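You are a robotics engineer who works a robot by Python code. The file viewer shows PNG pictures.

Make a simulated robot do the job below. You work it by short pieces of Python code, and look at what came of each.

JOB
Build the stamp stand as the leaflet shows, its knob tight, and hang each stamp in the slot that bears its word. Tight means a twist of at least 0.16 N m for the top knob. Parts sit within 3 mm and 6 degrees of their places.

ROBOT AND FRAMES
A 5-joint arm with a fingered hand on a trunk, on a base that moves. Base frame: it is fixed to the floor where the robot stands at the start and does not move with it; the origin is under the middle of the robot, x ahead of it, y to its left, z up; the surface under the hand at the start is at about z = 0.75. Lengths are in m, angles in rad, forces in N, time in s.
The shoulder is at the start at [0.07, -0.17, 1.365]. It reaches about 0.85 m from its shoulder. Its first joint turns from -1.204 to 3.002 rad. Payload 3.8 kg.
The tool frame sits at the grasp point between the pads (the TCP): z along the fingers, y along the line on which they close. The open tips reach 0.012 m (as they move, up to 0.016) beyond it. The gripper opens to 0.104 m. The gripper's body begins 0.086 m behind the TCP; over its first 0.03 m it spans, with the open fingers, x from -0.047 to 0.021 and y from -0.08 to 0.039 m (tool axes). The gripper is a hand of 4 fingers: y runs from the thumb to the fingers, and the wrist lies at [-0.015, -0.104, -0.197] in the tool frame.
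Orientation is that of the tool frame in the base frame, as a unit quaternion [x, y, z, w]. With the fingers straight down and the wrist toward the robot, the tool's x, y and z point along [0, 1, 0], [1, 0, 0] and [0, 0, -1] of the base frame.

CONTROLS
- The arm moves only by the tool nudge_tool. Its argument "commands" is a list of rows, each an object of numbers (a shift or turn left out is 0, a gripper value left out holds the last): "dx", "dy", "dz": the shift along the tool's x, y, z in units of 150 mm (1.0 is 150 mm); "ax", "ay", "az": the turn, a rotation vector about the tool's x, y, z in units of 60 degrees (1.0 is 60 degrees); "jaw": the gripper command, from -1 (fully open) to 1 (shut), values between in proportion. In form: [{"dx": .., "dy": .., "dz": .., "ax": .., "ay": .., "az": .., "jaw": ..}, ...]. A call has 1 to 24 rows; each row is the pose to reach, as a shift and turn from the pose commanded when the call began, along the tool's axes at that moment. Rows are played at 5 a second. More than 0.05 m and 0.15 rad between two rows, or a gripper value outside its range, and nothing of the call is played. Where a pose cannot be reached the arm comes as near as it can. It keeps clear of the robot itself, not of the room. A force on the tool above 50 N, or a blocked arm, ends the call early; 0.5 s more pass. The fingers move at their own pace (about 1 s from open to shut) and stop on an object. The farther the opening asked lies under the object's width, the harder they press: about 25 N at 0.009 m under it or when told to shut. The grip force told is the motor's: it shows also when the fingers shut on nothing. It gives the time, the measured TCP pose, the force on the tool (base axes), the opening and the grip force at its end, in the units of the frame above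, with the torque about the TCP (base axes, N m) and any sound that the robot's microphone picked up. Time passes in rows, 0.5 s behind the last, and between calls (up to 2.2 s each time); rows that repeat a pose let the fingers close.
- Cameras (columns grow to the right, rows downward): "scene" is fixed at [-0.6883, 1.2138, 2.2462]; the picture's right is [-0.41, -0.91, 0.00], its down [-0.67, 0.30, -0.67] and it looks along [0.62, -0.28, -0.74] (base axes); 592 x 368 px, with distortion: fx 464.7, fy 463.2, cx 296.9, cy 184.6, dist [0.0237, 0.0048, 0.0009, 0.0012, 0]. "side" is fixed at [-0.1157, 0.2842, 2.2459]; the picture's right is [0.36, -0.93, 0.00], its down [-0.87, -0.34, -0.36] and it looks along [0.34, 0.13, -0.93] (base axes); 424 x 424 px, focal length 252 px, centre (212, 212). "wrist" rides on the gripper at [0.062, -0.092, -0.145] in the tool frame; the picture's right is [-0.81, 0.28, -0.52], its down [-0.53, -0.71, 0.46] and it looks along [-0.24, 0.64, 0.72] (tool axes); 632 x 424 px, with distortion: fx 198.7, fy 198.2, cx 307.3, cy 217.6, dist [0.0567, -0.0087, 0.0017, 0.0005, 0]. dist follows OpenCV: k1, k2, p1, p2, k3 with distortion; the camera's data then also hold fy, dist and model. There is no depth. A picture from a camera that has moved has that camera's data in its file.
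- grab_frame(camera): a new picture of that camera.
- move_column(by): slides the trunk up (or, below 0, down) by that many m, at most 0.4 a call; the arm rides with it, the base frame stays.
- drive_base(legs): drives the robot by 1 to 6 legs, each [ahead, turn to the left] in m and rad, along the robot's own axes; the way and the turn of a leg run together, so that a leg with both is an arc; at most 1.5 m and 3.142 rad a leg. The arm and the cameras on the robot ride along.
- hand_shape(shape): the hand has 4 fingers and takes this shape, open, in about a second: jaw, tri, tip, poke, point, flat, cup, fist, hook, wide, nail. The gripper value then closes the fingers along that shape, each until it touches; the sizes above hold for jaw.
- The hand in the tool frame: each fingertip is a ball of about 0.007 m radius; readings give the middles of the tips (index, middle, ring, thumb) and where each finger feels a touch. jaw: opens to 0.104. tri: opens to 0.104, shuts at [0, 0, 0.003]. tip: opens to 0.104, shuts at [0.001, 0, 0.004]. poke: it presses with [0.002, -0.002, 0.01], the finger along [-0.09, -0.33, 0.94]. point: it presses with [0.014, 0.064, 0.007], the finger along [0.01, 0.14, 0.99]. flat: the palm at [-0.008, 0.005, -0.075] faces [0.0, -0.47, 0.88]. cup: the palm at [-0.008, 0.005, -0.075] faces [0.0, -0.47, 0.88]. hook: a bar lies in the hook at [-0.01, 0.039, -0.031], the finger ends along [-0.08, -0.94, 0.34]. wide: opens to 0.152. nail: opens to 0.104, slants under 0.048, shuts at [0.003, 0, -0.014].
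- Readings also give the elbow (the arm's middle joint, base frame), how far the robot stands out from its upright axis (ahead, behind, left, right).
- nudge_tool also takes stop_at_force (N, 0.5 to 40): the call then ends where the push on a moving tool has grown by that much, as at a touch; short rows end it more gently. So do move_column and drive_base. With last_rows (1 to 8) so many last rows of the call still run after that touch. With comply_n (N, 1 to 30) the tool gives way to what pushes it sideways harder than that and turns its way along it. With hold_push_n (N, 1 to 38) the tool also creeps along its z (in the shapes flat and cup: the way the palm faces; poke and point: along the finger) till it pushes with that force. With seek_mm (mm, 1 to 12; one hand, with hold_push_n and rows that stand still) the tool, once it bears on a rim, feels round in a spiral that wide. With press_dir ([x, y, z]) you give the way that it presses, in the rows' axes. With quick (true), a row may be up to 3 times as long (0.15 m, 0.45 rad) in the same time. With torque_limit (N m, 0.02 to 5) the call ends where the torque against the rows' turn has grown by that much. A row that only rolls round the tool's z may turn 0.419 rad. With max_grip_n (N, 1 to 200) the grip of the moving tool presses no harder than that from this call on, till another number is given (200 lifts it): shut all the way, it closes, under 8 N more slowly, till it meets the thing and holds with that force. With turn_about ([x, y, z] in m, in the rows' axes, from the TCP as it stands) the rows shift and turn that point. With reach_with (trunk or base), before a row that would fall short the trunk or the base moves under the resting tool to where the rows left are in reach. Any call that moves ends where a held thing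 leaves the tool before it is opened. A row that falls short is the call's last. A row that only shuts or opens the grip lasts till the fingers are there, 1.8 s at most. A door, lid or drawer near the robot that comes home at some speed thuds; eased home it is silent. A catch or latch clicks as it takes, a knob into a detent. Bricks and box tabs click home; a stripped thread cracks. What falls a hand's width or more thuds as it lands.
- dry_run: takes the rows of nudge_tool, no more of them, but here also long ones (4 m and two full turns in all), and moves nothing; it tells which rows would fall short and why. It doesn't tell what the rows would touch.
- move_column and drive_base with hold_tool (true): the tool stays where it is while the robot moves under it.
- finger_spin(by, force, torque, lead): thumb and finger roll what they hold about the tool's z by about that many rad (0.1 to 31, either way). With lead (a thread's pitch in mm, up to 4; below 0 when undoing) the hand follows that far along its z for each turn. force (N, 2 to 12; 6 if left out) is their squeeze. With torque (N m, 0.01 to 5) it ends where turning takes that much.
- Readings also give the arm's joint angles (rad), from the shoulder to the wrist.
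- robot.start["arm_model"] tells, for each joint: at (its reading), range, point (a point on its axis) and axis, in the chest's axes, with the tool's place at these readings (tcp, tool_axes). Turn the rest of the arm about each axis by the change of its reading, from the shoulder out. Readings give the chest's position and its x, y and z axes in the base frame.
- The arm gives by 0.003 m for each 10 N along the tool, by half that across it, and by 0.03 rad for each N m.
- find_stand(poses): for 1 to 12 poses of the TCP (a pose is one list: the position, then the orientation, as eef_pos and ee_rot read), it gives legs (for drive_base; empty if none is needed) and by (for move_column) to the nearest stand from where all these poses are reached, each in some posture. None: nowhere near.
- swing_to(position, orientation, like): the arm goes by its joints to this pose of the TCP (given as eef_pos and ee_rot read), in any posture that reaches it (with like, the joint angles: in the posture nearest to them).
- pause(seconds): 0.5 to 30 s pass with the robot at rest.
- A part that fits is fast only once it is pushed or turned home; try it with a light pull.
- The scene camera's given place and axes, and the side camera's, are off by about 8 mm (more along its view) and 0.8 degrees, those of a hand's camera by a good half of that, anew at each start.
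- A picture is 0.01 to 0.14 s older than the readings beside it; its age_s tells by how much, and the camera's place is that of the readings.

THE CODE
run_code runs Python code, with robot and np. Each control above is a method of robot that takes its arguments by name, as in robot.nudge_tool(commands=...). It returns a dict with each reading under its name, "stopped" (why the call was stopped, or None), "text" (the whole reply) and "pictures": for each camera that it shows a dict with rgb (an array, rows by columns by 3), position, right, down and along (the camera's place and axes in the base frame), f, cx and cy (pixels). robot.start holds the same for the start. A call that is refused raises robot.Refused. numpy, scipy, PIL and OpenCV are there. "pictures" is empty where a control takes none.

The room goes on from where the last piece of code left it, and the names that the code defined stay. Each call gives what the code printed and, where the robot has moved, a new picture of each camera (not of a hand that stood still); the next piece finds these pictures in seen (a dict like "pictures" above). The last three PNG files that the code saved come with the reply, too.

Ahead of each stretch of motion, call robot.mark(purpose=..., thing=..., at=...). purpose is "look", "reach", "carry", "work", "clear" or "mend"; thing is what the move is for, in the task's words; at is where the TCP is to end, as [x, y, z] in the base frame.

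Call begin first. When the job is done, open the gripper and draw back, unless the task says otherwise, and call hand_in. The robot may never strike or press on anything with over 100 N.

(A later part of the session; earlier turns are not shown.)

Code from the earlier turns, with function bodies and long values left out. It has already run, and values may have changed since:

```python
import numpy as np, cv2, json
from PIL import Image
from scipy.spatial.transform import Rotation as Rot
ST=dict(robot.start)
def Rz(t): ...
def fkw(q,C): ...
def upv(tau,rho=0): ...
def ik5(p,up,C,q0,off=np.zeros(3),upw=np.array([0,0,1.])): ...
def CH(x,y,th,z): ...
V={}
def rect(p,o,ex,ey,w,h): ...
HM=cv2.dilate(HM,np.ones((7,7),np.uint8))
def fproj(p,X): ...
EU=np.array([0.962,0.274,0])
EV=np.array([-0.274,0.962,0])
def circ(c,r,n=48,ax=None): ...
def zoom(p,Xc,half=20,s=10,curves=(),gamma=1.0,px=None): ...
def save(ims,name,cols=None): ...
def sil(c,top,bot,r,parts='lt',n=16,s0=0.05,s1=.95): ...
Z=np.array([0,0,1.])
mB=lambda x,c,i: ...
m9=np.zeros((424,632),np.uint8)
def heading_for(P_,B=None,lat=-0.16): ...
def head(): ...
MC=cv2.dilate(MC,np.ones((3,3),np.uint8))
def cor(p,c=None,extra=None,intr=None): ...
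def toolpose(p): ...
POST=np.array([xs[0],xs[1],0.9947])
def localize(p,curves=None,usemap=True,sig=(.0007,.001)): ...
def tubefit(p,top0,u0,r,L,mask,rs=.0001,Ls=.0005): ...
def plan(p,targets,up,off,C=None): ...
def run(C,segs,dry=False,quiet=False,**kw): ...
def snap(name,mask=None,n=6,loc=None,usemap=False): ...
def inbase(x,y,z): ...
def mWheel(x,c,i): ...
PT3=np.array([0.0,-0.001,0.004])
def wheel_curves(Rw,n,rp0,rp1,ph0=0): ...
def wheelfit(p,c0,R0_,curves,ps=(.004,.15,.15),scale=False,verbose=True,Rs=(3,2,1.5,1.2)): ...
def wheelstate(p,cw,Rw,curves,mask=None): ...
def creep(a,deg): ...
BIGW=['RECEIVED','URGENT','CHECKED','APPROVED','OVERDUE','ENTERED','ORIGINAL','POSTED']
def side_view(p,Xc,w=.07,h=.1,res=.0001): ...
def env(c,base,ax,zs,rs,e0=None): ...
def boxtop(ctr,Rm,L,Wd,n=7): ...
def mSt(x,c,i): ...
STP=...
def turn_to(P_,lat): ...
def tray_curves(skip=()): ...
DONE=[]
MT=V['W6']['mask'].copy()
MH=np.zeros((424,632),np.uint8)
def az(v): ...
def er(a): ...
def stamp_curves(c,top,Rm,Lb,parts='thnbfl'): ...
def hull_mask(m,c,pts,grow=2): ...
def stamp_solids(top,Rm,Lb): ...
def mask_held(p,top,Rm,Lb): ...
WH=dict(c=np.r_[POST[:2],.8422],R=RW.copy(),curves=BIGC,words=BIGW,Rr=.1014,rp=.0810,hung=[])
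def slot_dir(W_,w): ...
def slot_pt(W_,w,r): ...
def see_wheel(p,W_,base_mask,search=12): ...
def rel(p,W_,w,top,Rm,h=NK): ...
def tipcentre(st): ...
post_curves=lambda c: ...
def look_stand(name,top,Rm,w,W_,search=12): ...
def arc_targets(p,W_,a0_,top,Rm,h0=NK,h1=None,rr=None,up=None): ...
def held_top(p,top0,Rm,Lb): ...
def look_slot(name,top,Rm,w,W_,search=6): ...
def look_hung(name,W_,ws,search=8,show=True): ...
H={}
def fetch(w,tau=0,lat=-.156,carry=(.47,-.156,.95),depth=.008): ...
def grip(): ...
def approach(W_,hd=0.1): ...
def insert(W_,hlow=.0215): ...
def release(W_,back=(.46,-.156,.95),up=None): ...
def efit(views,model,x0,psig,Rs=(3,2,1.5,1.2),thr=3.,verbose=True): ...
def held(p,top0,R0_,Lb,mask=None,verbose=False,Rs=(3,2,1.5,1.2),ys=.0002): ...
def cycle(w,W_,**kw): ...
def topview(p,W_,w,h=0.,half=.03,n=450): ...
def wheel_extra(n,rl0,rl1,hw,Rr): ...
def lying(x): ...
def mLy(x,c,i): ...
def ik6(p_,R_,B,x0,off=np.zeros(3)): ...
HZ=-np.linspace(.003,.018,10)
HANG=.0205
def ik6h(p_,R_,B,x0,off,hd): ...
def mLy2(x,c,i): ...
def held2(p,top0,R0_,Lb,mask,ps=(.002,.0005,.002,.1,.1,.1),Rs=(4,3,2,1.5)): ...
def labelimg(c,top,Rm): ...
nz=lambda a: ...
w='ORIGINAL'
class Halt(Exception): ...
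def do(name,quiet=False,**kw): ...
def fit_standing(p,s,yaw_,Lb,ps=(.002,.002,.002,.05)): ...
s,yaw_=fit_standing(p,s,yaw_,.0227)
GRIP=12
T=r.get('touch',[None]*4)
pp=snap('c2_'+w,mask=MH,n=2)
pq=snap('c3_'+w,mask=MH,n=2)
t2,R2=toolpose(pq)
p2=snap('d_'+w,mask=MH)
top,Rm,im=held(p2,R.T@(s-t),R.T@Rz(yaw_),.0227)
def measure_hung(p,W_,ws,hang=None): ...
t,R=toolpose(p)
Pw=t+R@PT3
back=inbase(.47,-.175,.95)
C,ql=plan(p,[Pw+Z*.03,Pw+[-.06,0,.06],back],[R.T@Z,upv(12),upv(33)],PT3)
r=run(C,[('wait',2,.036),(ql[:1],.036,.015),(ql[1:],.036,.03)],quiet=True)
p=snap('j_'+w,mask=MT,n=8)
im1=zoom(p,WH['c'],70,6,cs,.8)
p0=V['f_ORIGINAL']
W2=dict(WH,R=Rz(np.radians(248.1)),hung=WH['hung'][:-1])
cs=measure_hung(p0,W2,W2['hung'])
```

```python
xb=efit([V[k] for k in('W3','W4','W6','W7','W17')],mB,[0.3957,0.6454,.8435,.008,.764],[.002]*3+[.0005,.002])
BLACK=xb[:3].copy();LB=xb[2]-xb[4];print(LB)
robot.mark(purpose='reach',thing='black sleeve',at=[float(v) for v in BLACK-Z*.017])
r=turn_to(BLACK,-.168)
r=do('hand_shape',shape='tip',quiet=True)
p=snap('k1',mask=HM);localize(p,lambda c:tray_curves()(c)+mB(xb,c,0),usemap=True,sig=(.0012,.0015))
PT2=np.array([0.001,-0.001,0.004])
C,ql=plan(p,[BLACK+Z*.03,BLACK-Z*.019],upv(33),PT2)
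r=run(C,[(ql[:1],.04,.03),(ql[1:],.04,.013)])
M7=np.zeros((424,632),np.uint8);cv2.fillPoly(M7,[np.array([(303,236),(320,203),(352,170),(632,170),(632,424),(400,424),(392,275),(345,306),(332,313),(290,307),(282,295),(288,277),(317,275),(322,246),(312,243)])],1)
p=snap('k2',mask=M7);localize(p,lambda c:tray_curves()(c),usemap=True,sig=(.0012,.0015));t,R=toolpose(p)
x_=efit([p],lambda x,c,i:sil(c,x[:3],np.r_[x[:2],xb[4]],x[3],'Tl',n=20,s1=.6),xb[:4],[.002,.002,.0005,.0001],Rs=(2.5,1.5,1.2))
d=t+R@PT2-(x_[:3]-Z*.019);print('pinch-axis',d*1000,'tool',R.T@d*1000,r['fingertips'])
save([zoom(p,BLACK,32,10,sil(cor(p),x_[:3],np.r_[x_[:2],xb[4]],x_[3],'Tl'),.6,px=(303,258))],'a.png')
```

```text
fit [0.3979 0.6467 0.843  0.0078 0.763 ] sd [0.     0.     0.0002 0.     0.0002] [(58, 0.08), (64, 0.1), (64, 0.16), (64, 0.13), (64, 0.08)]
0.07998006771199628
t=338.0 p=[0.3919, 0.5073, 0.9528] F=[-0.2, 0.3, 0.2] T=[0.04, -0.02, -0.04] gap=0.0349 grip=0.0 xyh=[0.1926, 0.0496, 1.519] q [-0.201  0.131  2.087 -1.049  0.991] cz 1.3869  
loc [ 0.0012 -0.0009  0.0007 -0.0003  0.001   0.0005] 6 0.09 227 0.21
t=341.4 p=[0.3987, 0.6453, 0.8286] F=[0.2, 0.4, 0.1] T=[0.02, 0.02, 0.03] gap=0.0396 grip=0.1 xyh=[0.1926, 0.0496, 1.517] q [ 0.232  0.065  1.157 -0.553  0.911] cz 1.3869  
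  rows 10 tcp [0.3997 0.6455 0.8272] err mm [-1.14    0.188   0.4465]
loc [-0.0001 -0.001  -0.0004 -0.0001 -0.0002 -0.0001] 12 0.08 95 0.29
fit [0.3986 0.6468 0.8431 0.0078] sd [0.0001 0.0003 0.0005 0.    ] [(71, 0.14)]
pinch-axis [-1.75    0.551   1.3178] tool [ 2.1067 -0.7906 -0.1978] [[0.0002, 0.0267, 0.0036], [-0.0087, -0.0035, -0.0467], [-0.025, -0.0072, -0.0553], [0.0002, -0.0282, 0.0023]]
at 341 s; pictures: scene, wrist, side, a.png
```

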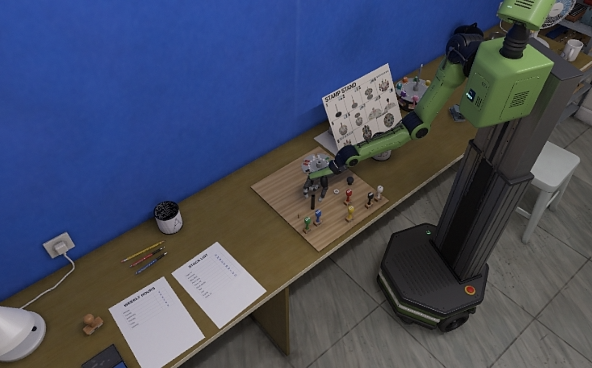

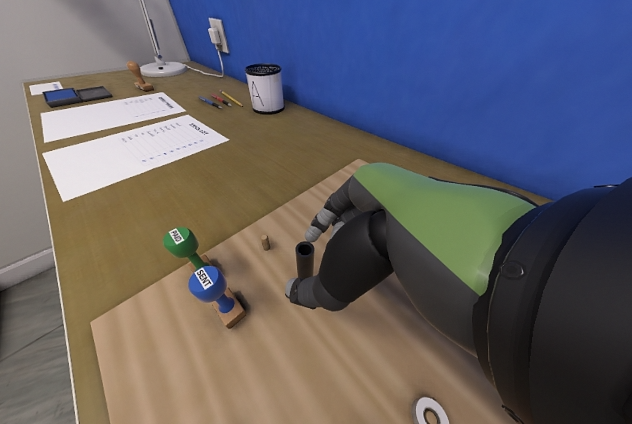

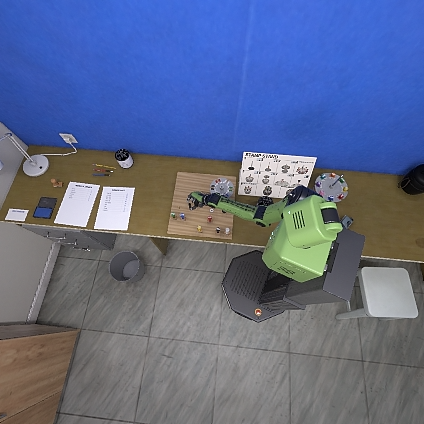

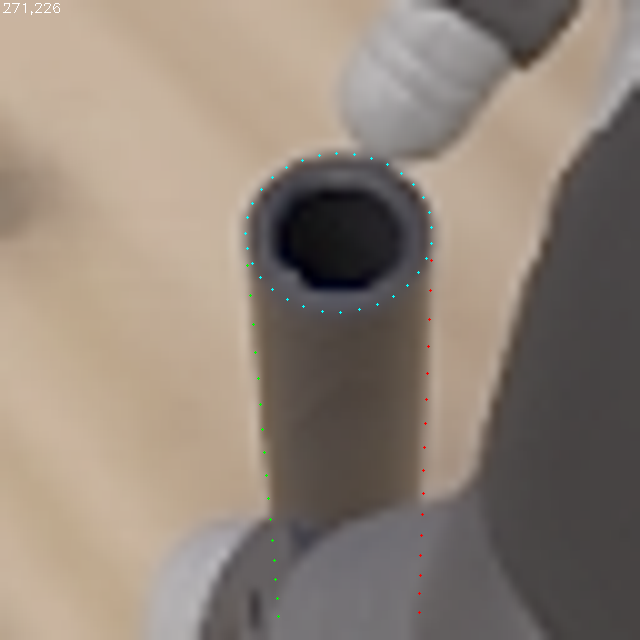

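```python
r=do('nudge_tool',commands=[{'jaw':1.0},{'jaw':1.0}],max_grip_n=12)
assert r.get('touch') and r['touch'][0] and r['touch'][3]
top9=R.T@(x_[:3]-t);a9=R.T@Z
robot.mark(purpose='carry',thing='black sleeve',at=[0.83,-0.132,1.07])
r=do('move_column',by=0.098)
p=snap('k3',mask=MC)
top9,a9,L9,im=tubefit(p,top9,a9,.0079,.080,m9);print(r['fingertips'])
save([im],'a.png')
```

```text
t=343.5 p=[0.3989, 0.6449, 0.8285] F=[1.2, -0.4, 0.6] Fm=[-0.09, -0.07, 0.11] T=[0.01, 0.0, -0.01] gap=0.0119 grip=12.2 xyh=[0.1926, 0.0496, 1.517] touch=[[0.0007, 0.0075, 0.0041], None, None, [0.0002, -0.009, 0.0018]] q [ 0.23   0.065  1.159 -0.555  0.911] cz 1.3869  
t=345.2 p=[0.3991, 0.6464, 0.9244] F=[0.3, -0.1, -0.5] T=[0.01, 0.01, 0.01] gap=0.0108 grip=12.1 xyh=[0.1926, 0.0496, 1.517] touch=[[0.0018, 0.0066, 0.0047], None, None, [0.0005, -0.008, 0.0025]] q [ 0.232  0.065  1.157 -0.555  0.911] cz 1.484  
fit [ 0.0009  0.0001  0.0168  0.0141 -0.0165  0.0079  0.0801] sd [0.0002 0.0005 0.0008 0.0024 0.0035 0.0001 0.0005] [(75, 0.08)]
 top [ 0.0093 -0.0009 -0.0111] axis [ 0.5353 -0.0158 -0.8445] bottom [-0.0335  0.0004  0.0566]
[[0.002, 0.0109, 0.0039], [-0.009, -0.0021, -0.058], [-0.0244, -0.0052, -0.0652], [0.0001, -0.0136, 0.0031]]
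at 345 s; pictures: scene, wrist, side, a.png
```

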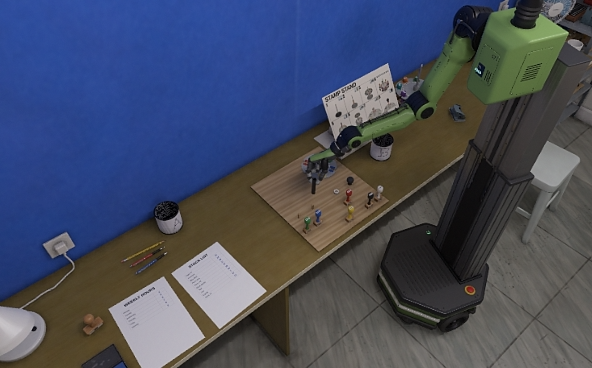

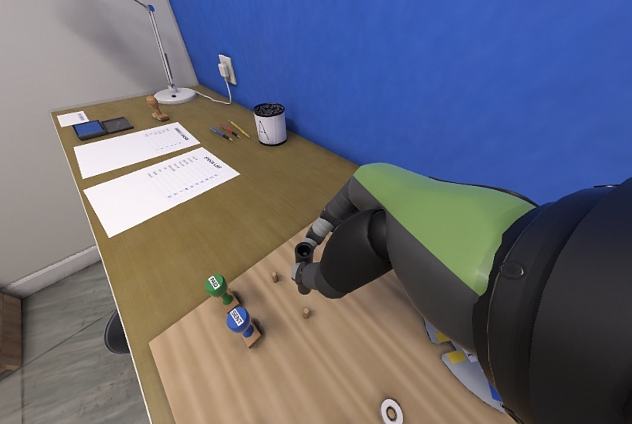

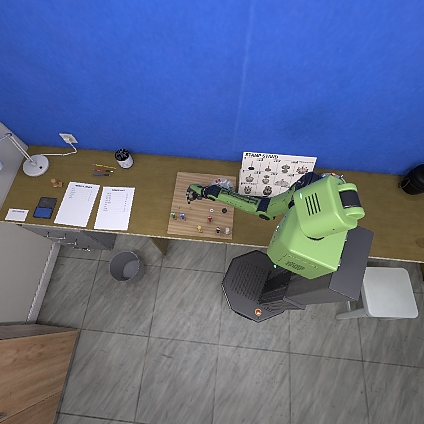

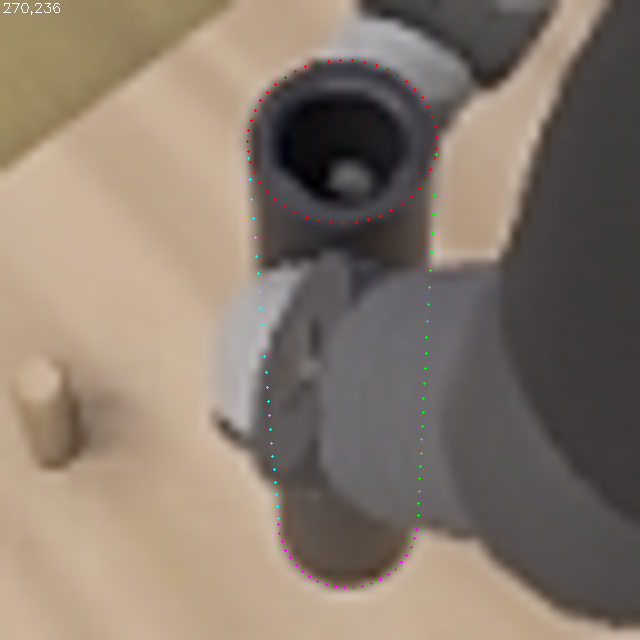

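```python
th,xx=heading_for(POST,lat=-0.165);bot=top9-a9*L9
C,ql=plan(p,[inbase(xx-0.055,-.165,1.04)],a9,bot)
r=run(C,[(ql,None,.035)],quiet=True)
r=do('drive_base',legs=[[0.0,float(th-head())]])
def stand_curves(c):
    out=[WH['c']+cu@WH['R'].T for cu in wheel_extra(8,.0593,.0685,.02,.1013)]
    return out
p=snap('k4',mask=MC);localize(p,None,usemap=True)
top9,a9,L9,im=tubefit(p,top9,a9,.0079,.080,m9);bot=top9-a9*L9
C,ql=plan(p,[POST+[-.01,0,.025],POST+Z*.009],a9,bot)
r=run(C,[(ql,None,.018)])
p=snap('k5',mask=MC);c=cor(p);p['mask']=MC.copy()
localize(p,lambda c:sil(c,POST-Z*.03,np.r_[POST[:2],.87],.005,'l',n=20)+sil(c,np.r_[POST[:2],.8645],np.r_[POST[:2],.843],.0127,'T',n=12),usemap=True)
top9,a9,L9,im=tubefit(p,top9,a9,.0079,.080,m9);bot=top9-a9*L9
t,R=toolpose(p);print('bottom-post',(t+R@bot-POST)*1000,'axis',R@a9,r['fingertips'])
W2=dict(WH);see_wheel(p,W2,MC,0);c=cor(p)
save([im,zoom(p,POST,32,10,sil(c,POST-Z*.0145,POST-Z*.13,.005,'lT',n=20)+[circ(np.r_[POST[:2],.8645],.0127)],.7,px=(302,305))],'a.png')
```

```text
t=350.8 p=[0.7704, -0.1338, 1.1033] F=[0.4, -0.6, -1.3] T=[-0.02, -0.04, 0.0] gap=0.0098 grip=12.1 xyh=[0.1965, 0.0462, -0.023] touch=[[0.0005, 0.0068, 0.0038], None, None, [0.0003, -0.0081, 0.0019]] q [ 0.195  0.077  1.866 -1.251  0.923] cz 1.4853  
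loc [-0.0004 -0.0001 -0.0002 -0.0006  0.      0.0006] 21 0.04 0 
fit [-0.0001 -0.0001  0.0166 -0.005   0.0525  0.0079  0.0801] sd [0.0001 0.0005 0.0008 0.002  0.0038 0.0001 0.0005] [(85, 0.08)]
 top [ 0.0094 -0.0001 -0.0111] axis [ 0.5392  0.0367 -0.8414] bottom [-0.0337 -0.0031  0.0563]
t=352.2 p=[0.8282, -0.1309, 1.0694] F=[0.0, 0.2, -0.5] T=[-0.01, -0.02, -0.02] gap=0.0098 grip=11.9 xyh=[0.1965, 0.0462, -0.021] touch=[[0.0014, 0.0065, 0.0038], None, None, [-0.0001, -0.0082, 0.0036]] q [ 0.304  0.058  1.56  -1.     0.862] cz 1.4853  
  rows 4 tcp [ 0.8282 -0.1308  1.0693] err mm [ 0.4931  0.5589 -0.1033]
loc [ 0.0002 -0.0005 -0.0003 -0.0001  0.0005  0.0003] 2 0.09 62 0.19
fit [ 0.0006 -0.0001  0.0173 -0.0003  0.0004  0.0079  0.0801] sd [0.0001 0.0005 0.0008 0.002  0.0038 0.0001 0.0005] [(85, 0.09)]
 top [ 0.0095 -0.0003 -0.0112] axis [ 0.5394  0.0371 -0.8412] bottom [-0.0337 -0.0032  0.0561]
bottom-post [0.4826 0.2895 9.5964] axis [-0.0009  0.0002  1.    ] [[0.0009, 0.0108, 0.0044], [-0.0086, -0.0016, -0.0589], [-0.0248, -0.0044, -0.0664], [0.0004, -0.0123, 0.0011]]
wheel [ -0.0005   0.0031 843.8691] tilt [ 0.0049 -0.0059] turned 0 0 {'RECEIVED': np.float64(188.4)}
at 352 s; pictures: scene, wrist, side, a.png
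```

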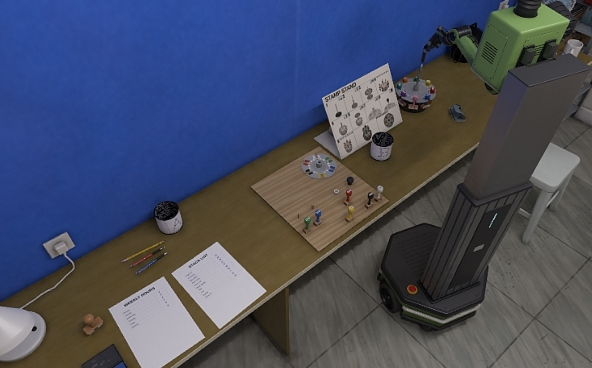

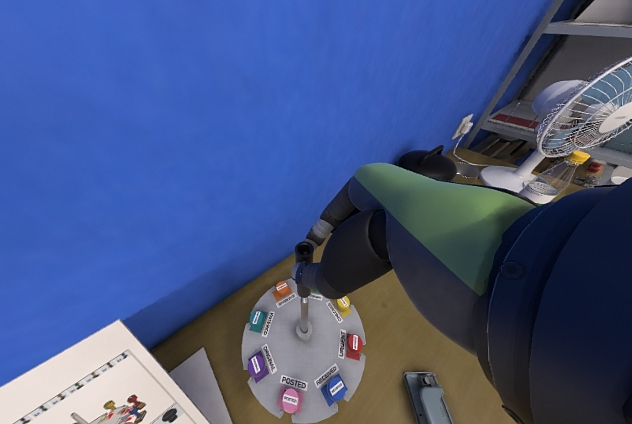

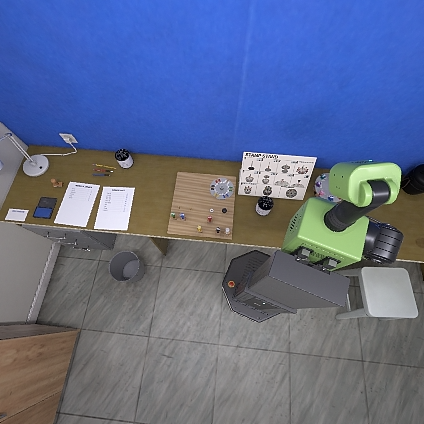

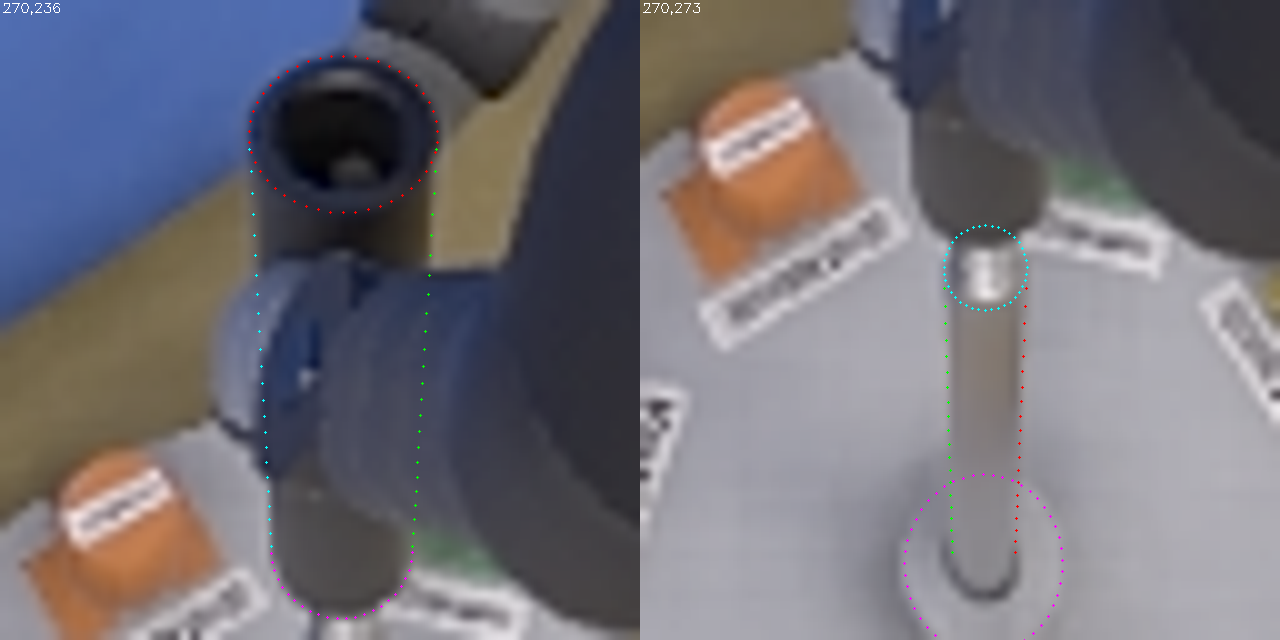

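```python
cs=measure_hung(p,W2,BIGW)
Image.fromarray(rect(cor(p),W2['c']+Z*.0205+EU*.11+EV*.11,-EV*.22,-EU*.22,770,770)).save('a.png')
r=do('move_column',by=-0.144,stop_at_force=4)
p=snap('k6',mask=MC);t,R=toolpose(p)
top9,a9,L9,im=tubefit(p,top9,a9,.0079,.080,m9);print('bottom',t+R@(top9-a9*L9),R@a9)
```

```text
RECEIVED: r 82.0 side 0.4 hang 20.5 lean -1.1 1.6 yaw -2.0
  URGENT: r 80.7 side 1.6 hang 20.5 lean 0.1 0.3 yaw -1.1
  CHECKED: r 82.2 side 0.8 hang 20.5 lean -0.3 -0.5 yaw 1.7
  OVERDUE: r 82.3 side -0.9 hang 20.5 lean 0.6 -0.8 yaw 0.2
  ENTERED: r 82.0 side 0.8 hang 20.5 lean -0.7 -0.3 yaw 0.3
  ORIGINAL: r 82.3 side 1.4 hang 20.5 lean 0.9 0.4 yaw -0.5
  POSTED: r 82.6 side 0.9 hang 20.5 lean -0.3 -0.5 yaw 0.6
t=361.7 p=[0.8291, -0.1304, 0.9291] F=[-0.7, -0.9, 3.1] T=[0.01, -0.01, 0.0] gap=0.0099 grip=11.8 xyh=[0.1965, 0.0462, -0.021] touch=[[0.0011, 0.0064, 0.004], None, None, [0.0012, -0.0089, 0.0034]] q [ 0.304  0.058  1.557 -0.997  0.862] cz 1.343  
fit [ 0.0009  0.0004  0.0176 -0.0012  0.0045  0.0079  0.08  ] sd [0.0002 0.0005 0.0008 0.002  0.0039 0.0001 0.0005] [(81, 0.1)]
 top [ 0.0099 -0.0001 -0.0116] axis [ 0.5403  0.0416 -0.8404] bottom [-0.0333 -0.0034  0.0556]
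bottom [ 0.8283 -0.1304  0.8635] [-0.0002 -0.0004  1.    ]
at 362 s; pictures: scene, wrist, side, a.png
```

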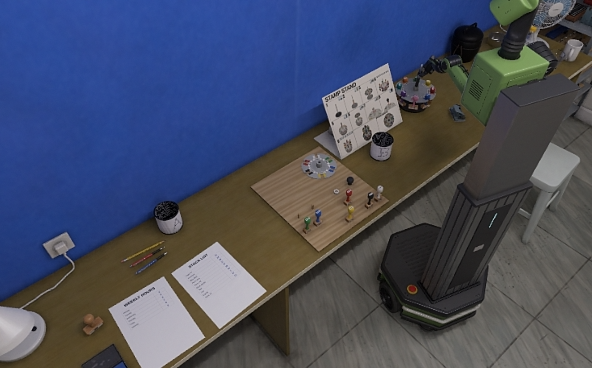

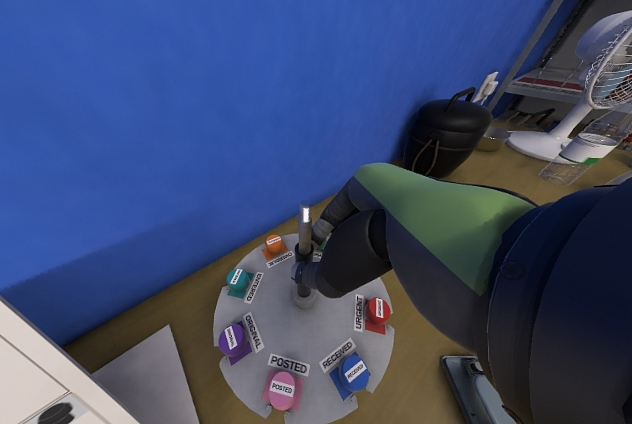

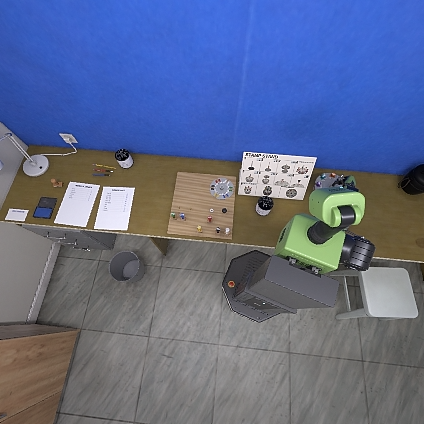

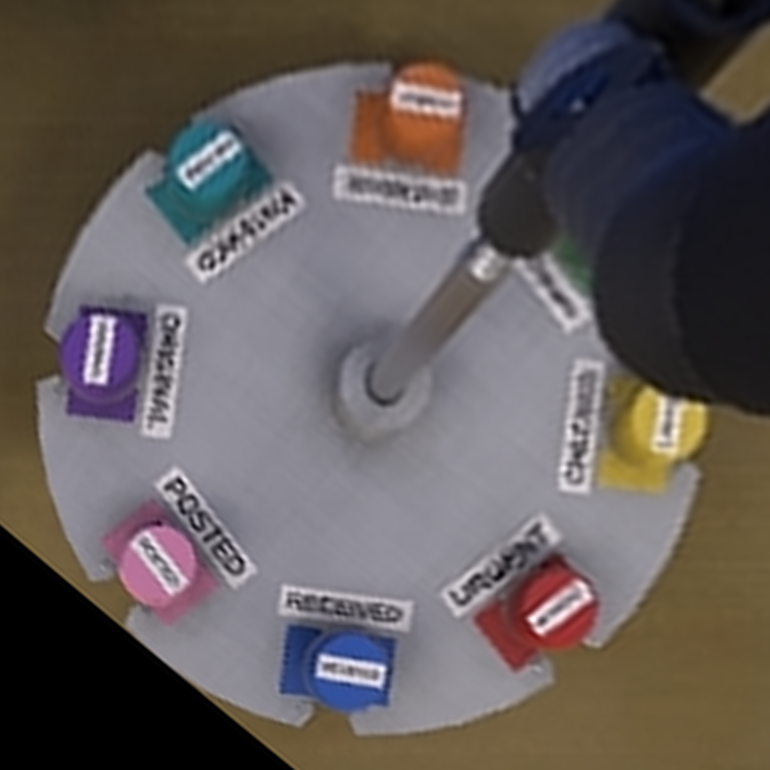

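```python
Image.fromarray(V['k6']['rgb'].astype(np.uint8)).resize((1264,848),Image.BICUBIC).save('a.png')
s=robot.grab_frame(camera='scene');print(s.keys() if isinstance(s,dict) else s)
```

```text
dict_keys(['stopped', 'text', 'taken', 'pictures'])
at 362 s; pictures: a.png
```

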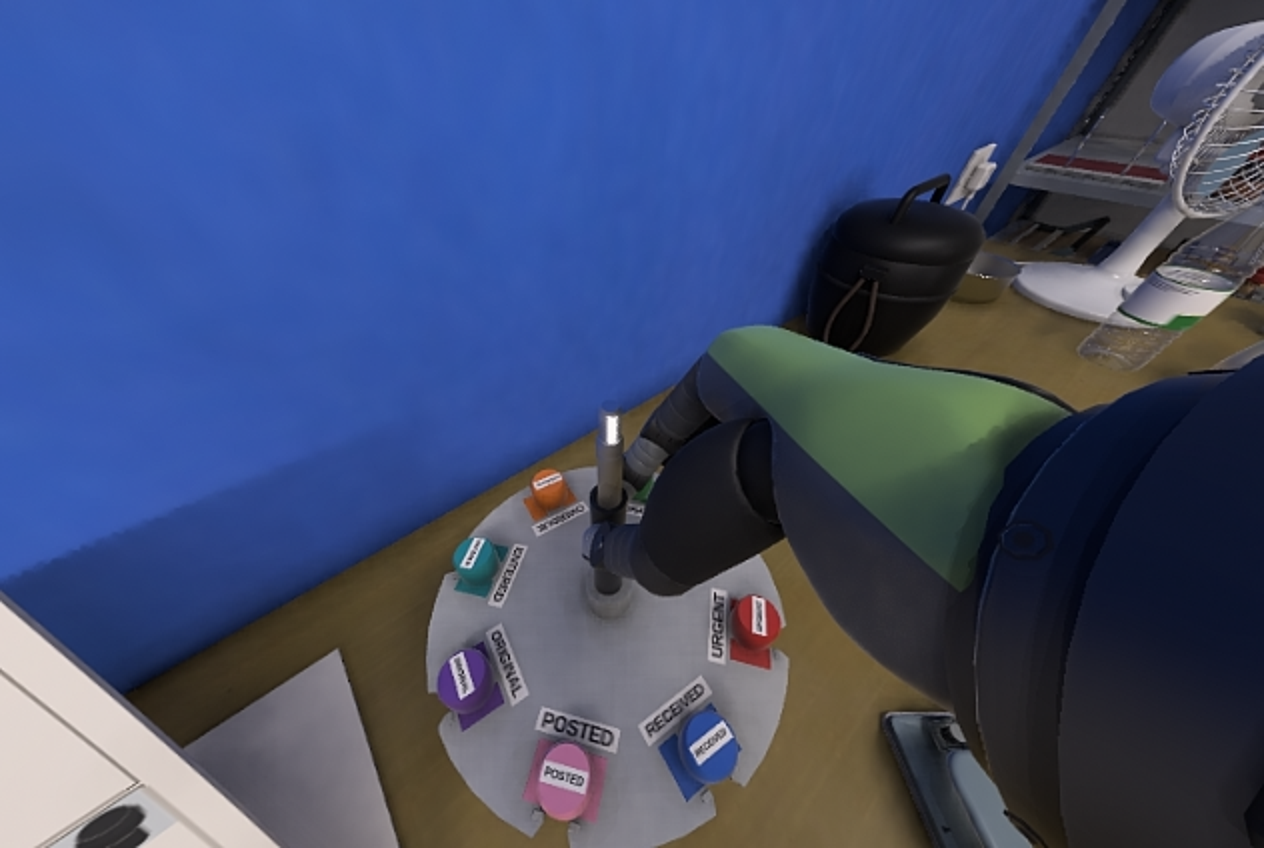

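```python
B=np.array([0.1935,0.047])
def test(P_,tau,cz,lat=-.16,th=None,q0=np.array([.3,0,1.5,-1,.8]),rho=0,off=PT3):
    if th is None: th,xx=heading_for(P_,B,lat)
    C=CH(B[0],B[1],th,cz);q,e=ik5(np.array(P_),upv(tau,rho),C,q0,off);t,R=fkw(q,C)
    yh=R[:,1]-Z*R[2,1]
    return q,e,np.degrees(np.arctan2(yh[1],yh[0])),th
for nm,P_ in [('swheel',[.6075,.5127,.779]),('post hi',[.8285,-.1294,1.015]),('post lo',[.8285,-.1294,.959]),('ins50',[.893,-.053,.97]),('ring',[.433,.52,.768]),('knob',[.456,.44,.79])]:
    for cz in(1.25,1.3,1.343,1.4,1.44,1.48):
        q,e,y,th=test(P_,0,cz);print(nm,cz,q.round(2),round(e,4),round(y,1),round(th,2))
```

```text
swheel 1.25 [ 0.36  0.01  1.45 -1.16  0.02] 0.0 62.3 1.1
swheel 1.3 [ 0.35  0.01  1.29 -0.99  0.01] 0.0 62.4 1.1
swheel 1.343 [ 0.37  0.01  1.11 -0.83  0.01] 0.0 62.5 1.1
swheel 1.4 [ 0.45  0.01  0.77 -0.57  0.01] 0.0 62.5 1.1
swheel 1.44 [ 0.66  0.01  0.19 -0.21  0.01] 0.0029 62.6 1.1
swheel 1.48 [ 0.62  0.01  0.19 -0.14  0.01] 0.0323 62.5 1.1
post hi 1.25 [ 0.76  0.01  1.66 -1.77  0.01] 0.0 -2.5 -0.03
post hi 1.3 [ 0.67  0.01  1.62 -1.65  0.01] 0.0 -2.5 -0.03
post hi 1.343 [ 0.6   0.01  1.58 -1.53  0.01] 0.0 -2.5 -0.03
post hi 1.4 [ 0.53  0.01  1.48 -1.37  0.01] 0.0 -2.4 -0.03
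post hi 1.44 [ 0.49  0.01  1.4  -1.24  0.01] 0.0 -2.4 -0.03
post hi 1.48 [ 0.48  0.01  1.28 -1.11  0.01] 0.0 -2.3 -0.03
post lo 1.25 [ 0.66  0.01  1.62 -1.63  0.01] 0.0 -2.5 -0.03
post lo 1.3 [ 0.58  0.01  1.56 -1.49  0.01] 0.0 -2.5 -0.03
post lo 1.343 [ 0.53  0.01  1.49 -1.37  0.01] 0.0 -2.4 -0.03
post lo 1.4 [ 0.49  0.01  1.35 -1.19  0.01] 0.0 -2.4 -0.03
post lo 1.44 [ 0.47  0.01  1.23 -1.06  0.01] 0.0 -2.3 -0.03
post lo 1.48 [ 0.48  0.01  1.08 -0.92  0.01] 0.0 -2.3 -0.03
ins50 1.25 [ 0.8   0.01  1.37 -1.53  0.01] 0.0 4.1 0.09
ins50 1.3 [ 0.73  0.01  1.31 -1.4   0.01] 0.0 4.1 0.09
ins50 1.343 [ 0.69  0.01  1.24 -1.28  0.01] 0.0 4.1 0.09
ins50 1.4 [ 0.66  0.01  1.1  -1.11  0.01] 0.0 4.1 0.09
ins50 1.44 [ 0.65  0.01  0.96 -0.97  0.01] 0.0 4.2 0.09
ins50 1.48 [ 0.68  0.01  0.77 -0.8   0.01] 0.0 4.2 0.09
ring 1.25 [ 0.07  0.01  1.8  -1.23  0.02] 0.0 79.7 1.41
ring 1.3 [ 0.05  0.01  1.65 -1.05  0.02] 0.0 79.8 1.41
ring 1.343 [ 0.06  0.01  1.49 -0.9   0.02] 0.0 79.9 1.41
ring 1.4 [ 0.1   0.01  1.23 -0.69  0.02] 0.0 80.0 1.41
ring 1.44 [ 0.16  0.01  1.   -0.51  0.01] 0.0 80.0 1.41
ring 1.48 [ 0.28  0.01  0.65 -0.29  0.01] 0.0 80.0 1.41
knob 1.25 [-0.09  0.02  2.06 -1.32  0.03] 0.0 74.9 1.33
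knob 1.3 [-0.12  0.01  1.91 -1.14  0.02] 0.0 75.1 1.33
knob 1.343 [-0.13  0.01  1.76 -0.99  0.02] 0.0 75.2 1.33
knob 1.4 [-0.1   0.01  1.54 -0.79  0.02] 0.0 75.3 1.33
knob 1.44 [-0.07  0.01  1.35 -0.64  0.02] 0.0 75.3 1.33
knob 1.48 [-0.    0.01  1.13 -0.48  0.01] 0.0 75.4 1.33
at 362 s; pictures: none, as the robot has not moved
```

```python
p=V['k6'];t,R=toolpose(p);Pw=t+R@PT2
xh=R[:,0]-Z*R[2,0];xh/=np.linalg.norm(xh);print(Pw,xh)
bk=inbase(.49,-.16,.97)
C,ql=plan(p,[Pw-xh*.035+Z*.012,Pw-xh*.05+Z*.035-Rz(head())@[.06,0,0],bk],[R.T@Z,upv(22),upv(0)],PT2)
print(np.array(ql).round(2))
robot.mark(purpose='clear',thing='black sleeve',at=[float(v) for v in bk])
r=run(C,[('wait',2,.05),(ql[:1],.05,.014),(ql[1:],.05,.03)])
p=snap('n0',mask=V['W6']['mask'],n=3)
Image.fromarray(p['rgb']).resize((1264,848),Image.BICUBIC).save('a.png')
```

```text
[ 0.8288 -0.1296  0.9256] [0.6144 0.789  0.    ]
[[ 0.25  0.12  1.68 -1.06  0.94]
 [ 0.18  0.16  1.95 -1.4   0.82]
 [ 0.15  0.02  2.11 -1.62  0.03]]
t=366.1 p=[0.681, -0.1241, 0.9713] F=[0.5, 0.4, 0.8] T=[0.01, 0.0, 0.02] gap=0.0492 grip=0.0 xyh=[0.1965, 0.0462, -0.021] q [ 0.148  0.017  2.11  -1.614  0.03 ] cz 1.343  
  rows 15 tcp [ 0.6811 -0.1237  0.9728] err mm [ 1.9996  0.7767 -1.2207]
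at 366 s; pictures: scene, wrist, side, a.png
```

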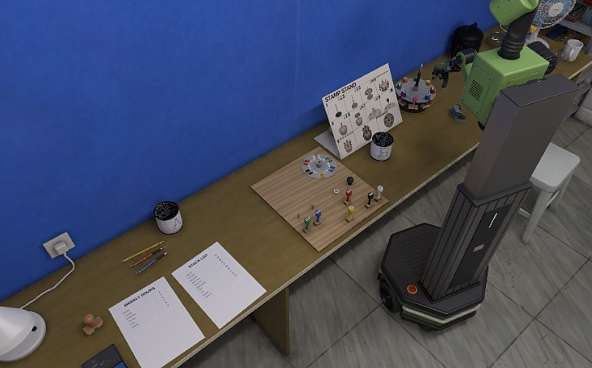

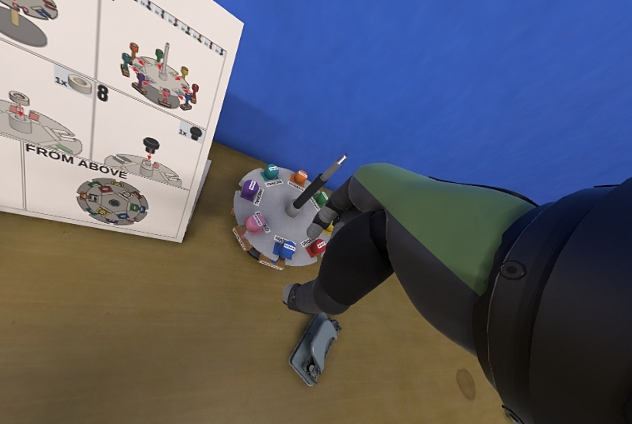

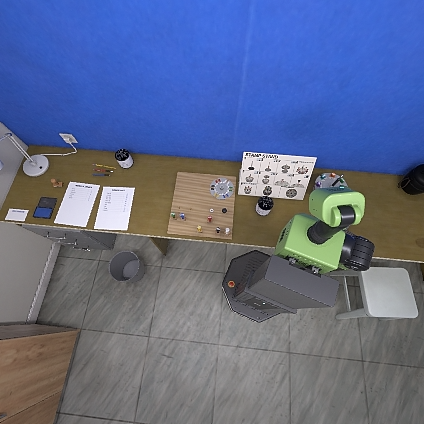

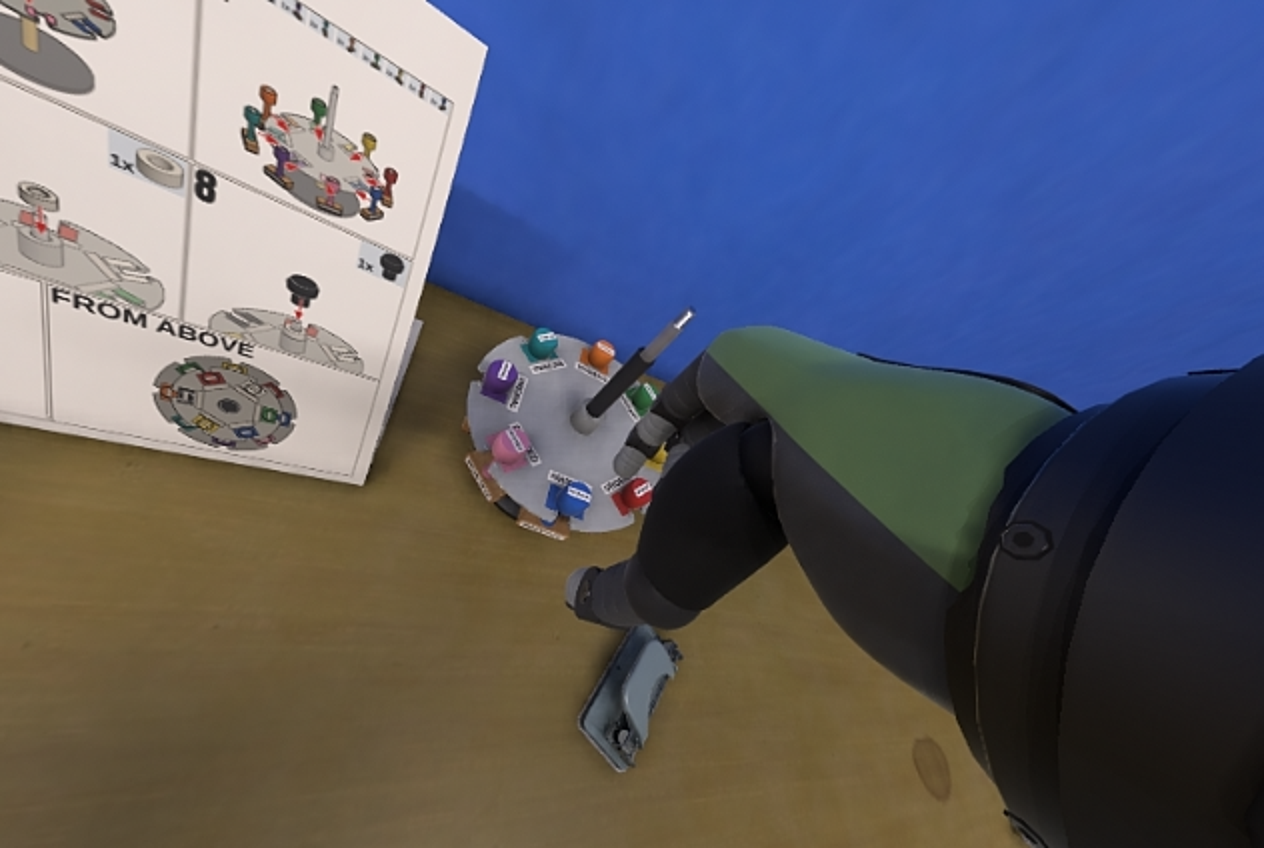

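```python
SW=np.array([.6075,.5127,.7666])
robot.mark(purpose='reach',thing='small wheel',at=[.6075,.5127,.776])
r=do('hand_shape',shape='tri')
r=turn_to(SW,-.16)
p=snap('n1',mask=HM);localize(p,tray_curves(),usemap=True,sig=(.0012,.0015))
Image.fromarray(p['rgb']).resize((1264,848),Image.BICUBIC).save('a.png')
save([zoom(p,SW,60,7,[circ(SW,.075,90)],.8)],'b.png')
```

```text
t=367.0 p=[0.6814, -0.124, 0.9713] F=[-0.4, 0.0, -0.8] T=[0.03, 0.01, 0.01] gap=0.0955 grip=0.0 xyh=[0.1965, 0.0462, -0.021] q [ 0.15   0.017  2.11  -1.614  0.033] cz 1.343  
t=370.6 p=[0.5579, 0.4138, 0.9712] F=[-1.0, -0.6, 0.4] T=[0.01, -0.01, 0.0] gap=0.0968 grip=0.1 xyh=[0.1942, 0.0501, 1.105] q [ 0.148  0.016  2.11  -1.613  0.031] cz 1.3433  
loc [ 0.0012  0.0023 -0.0004  0.0016  0.0003  0.0016] 30 0.07 143 0.23
at 373 s; pictures: scene, wrist, side, a.png, b.png
```

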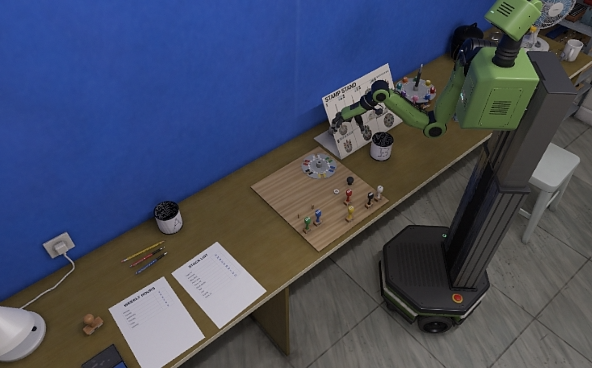

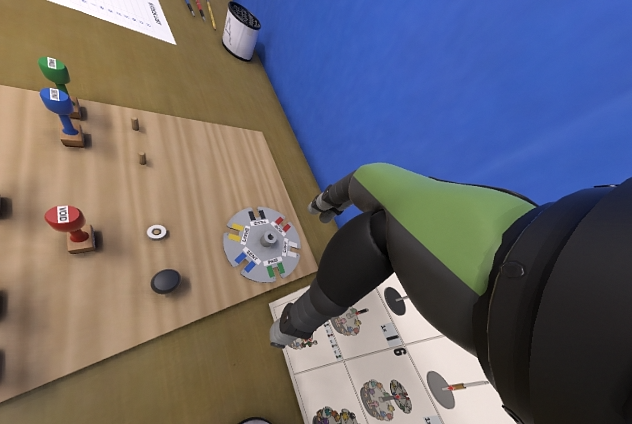

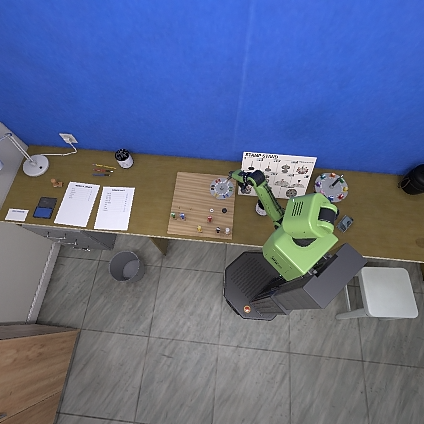

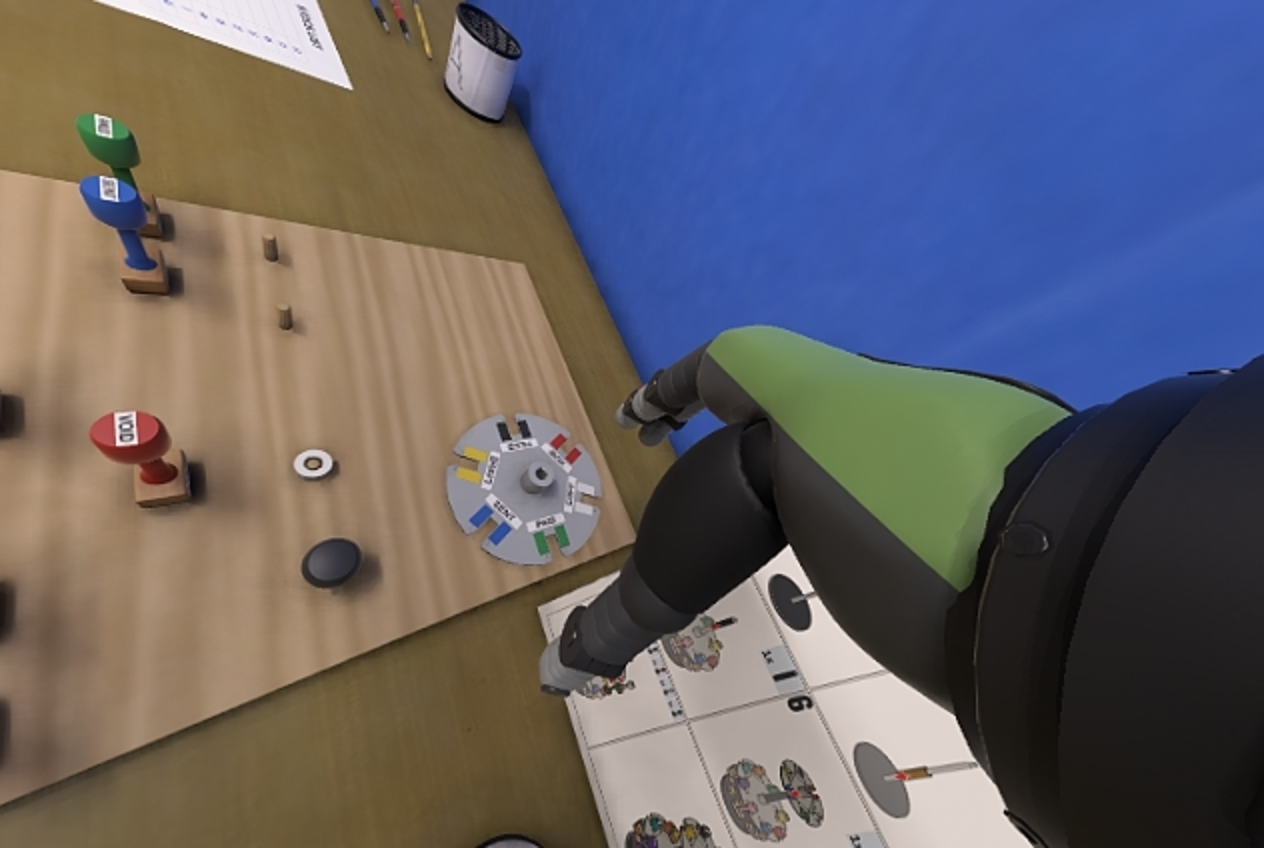

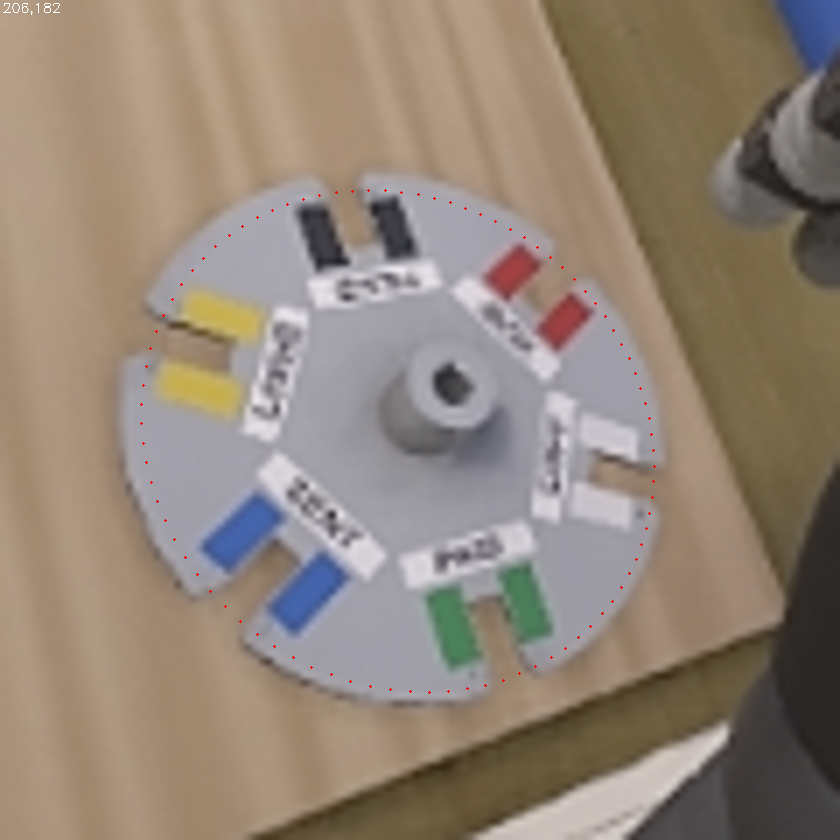

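```python
vs=[V['n1'],V['m1'],V['m2'],V['m3']]
def rimc(c0,Rr,a0):
    out=[]
    for k in range(6):
        b=a0+np.pi/3*(k+np.linspace(.2,.8,8));out.append(c0+Rr*np.c_[np.cos(b),np.sin(b),0*b])
    return out
def mS(x,c,i):
    c0=np.r_[x[:3]];R_=Rz(x[3])
    return [c0+cu@R_.T for cu in wheel_curves(x[4],6,x[5],x[6])+wheel_extra(6,x[7],x[8],x[9],x[4])]
x=efit(vs,mS,[.6075,.5127,.7666,np.radians(-74),.0795,.049,.0695,.036,.047,.02],[.003,.003,.001,.05,.003,.003,.003,.003,.003,.003],Rs=(3,2.5,2,1.5,1.2),thr=6)
xs=x
save([zoom(p_,SW,60,6,mS(x,0,0),.8) for p_ in vs],'a.png',2)
im=rect(cor(vs[0]),np.r_[x[:3]]+EU*.09+EV*.09,-EV*.18,-EU*.18,900,900);Image.fromarray(im).save('b.png')
```

```text
fit [ 0.6072  0.5146  0.7661 -1.2913  0.0794  0.0489  0.0698  0.0374  0.047   0.02  ] sd [0.0001 0.     0.0001 0.0005 0.0001 0.     0.0001 0.     0.003  0.    ] [(244, 0.11), (246, 0.1), (245, 0.12), (243, 0.11)]
at 373 s; pictures: a.png, b.png
```

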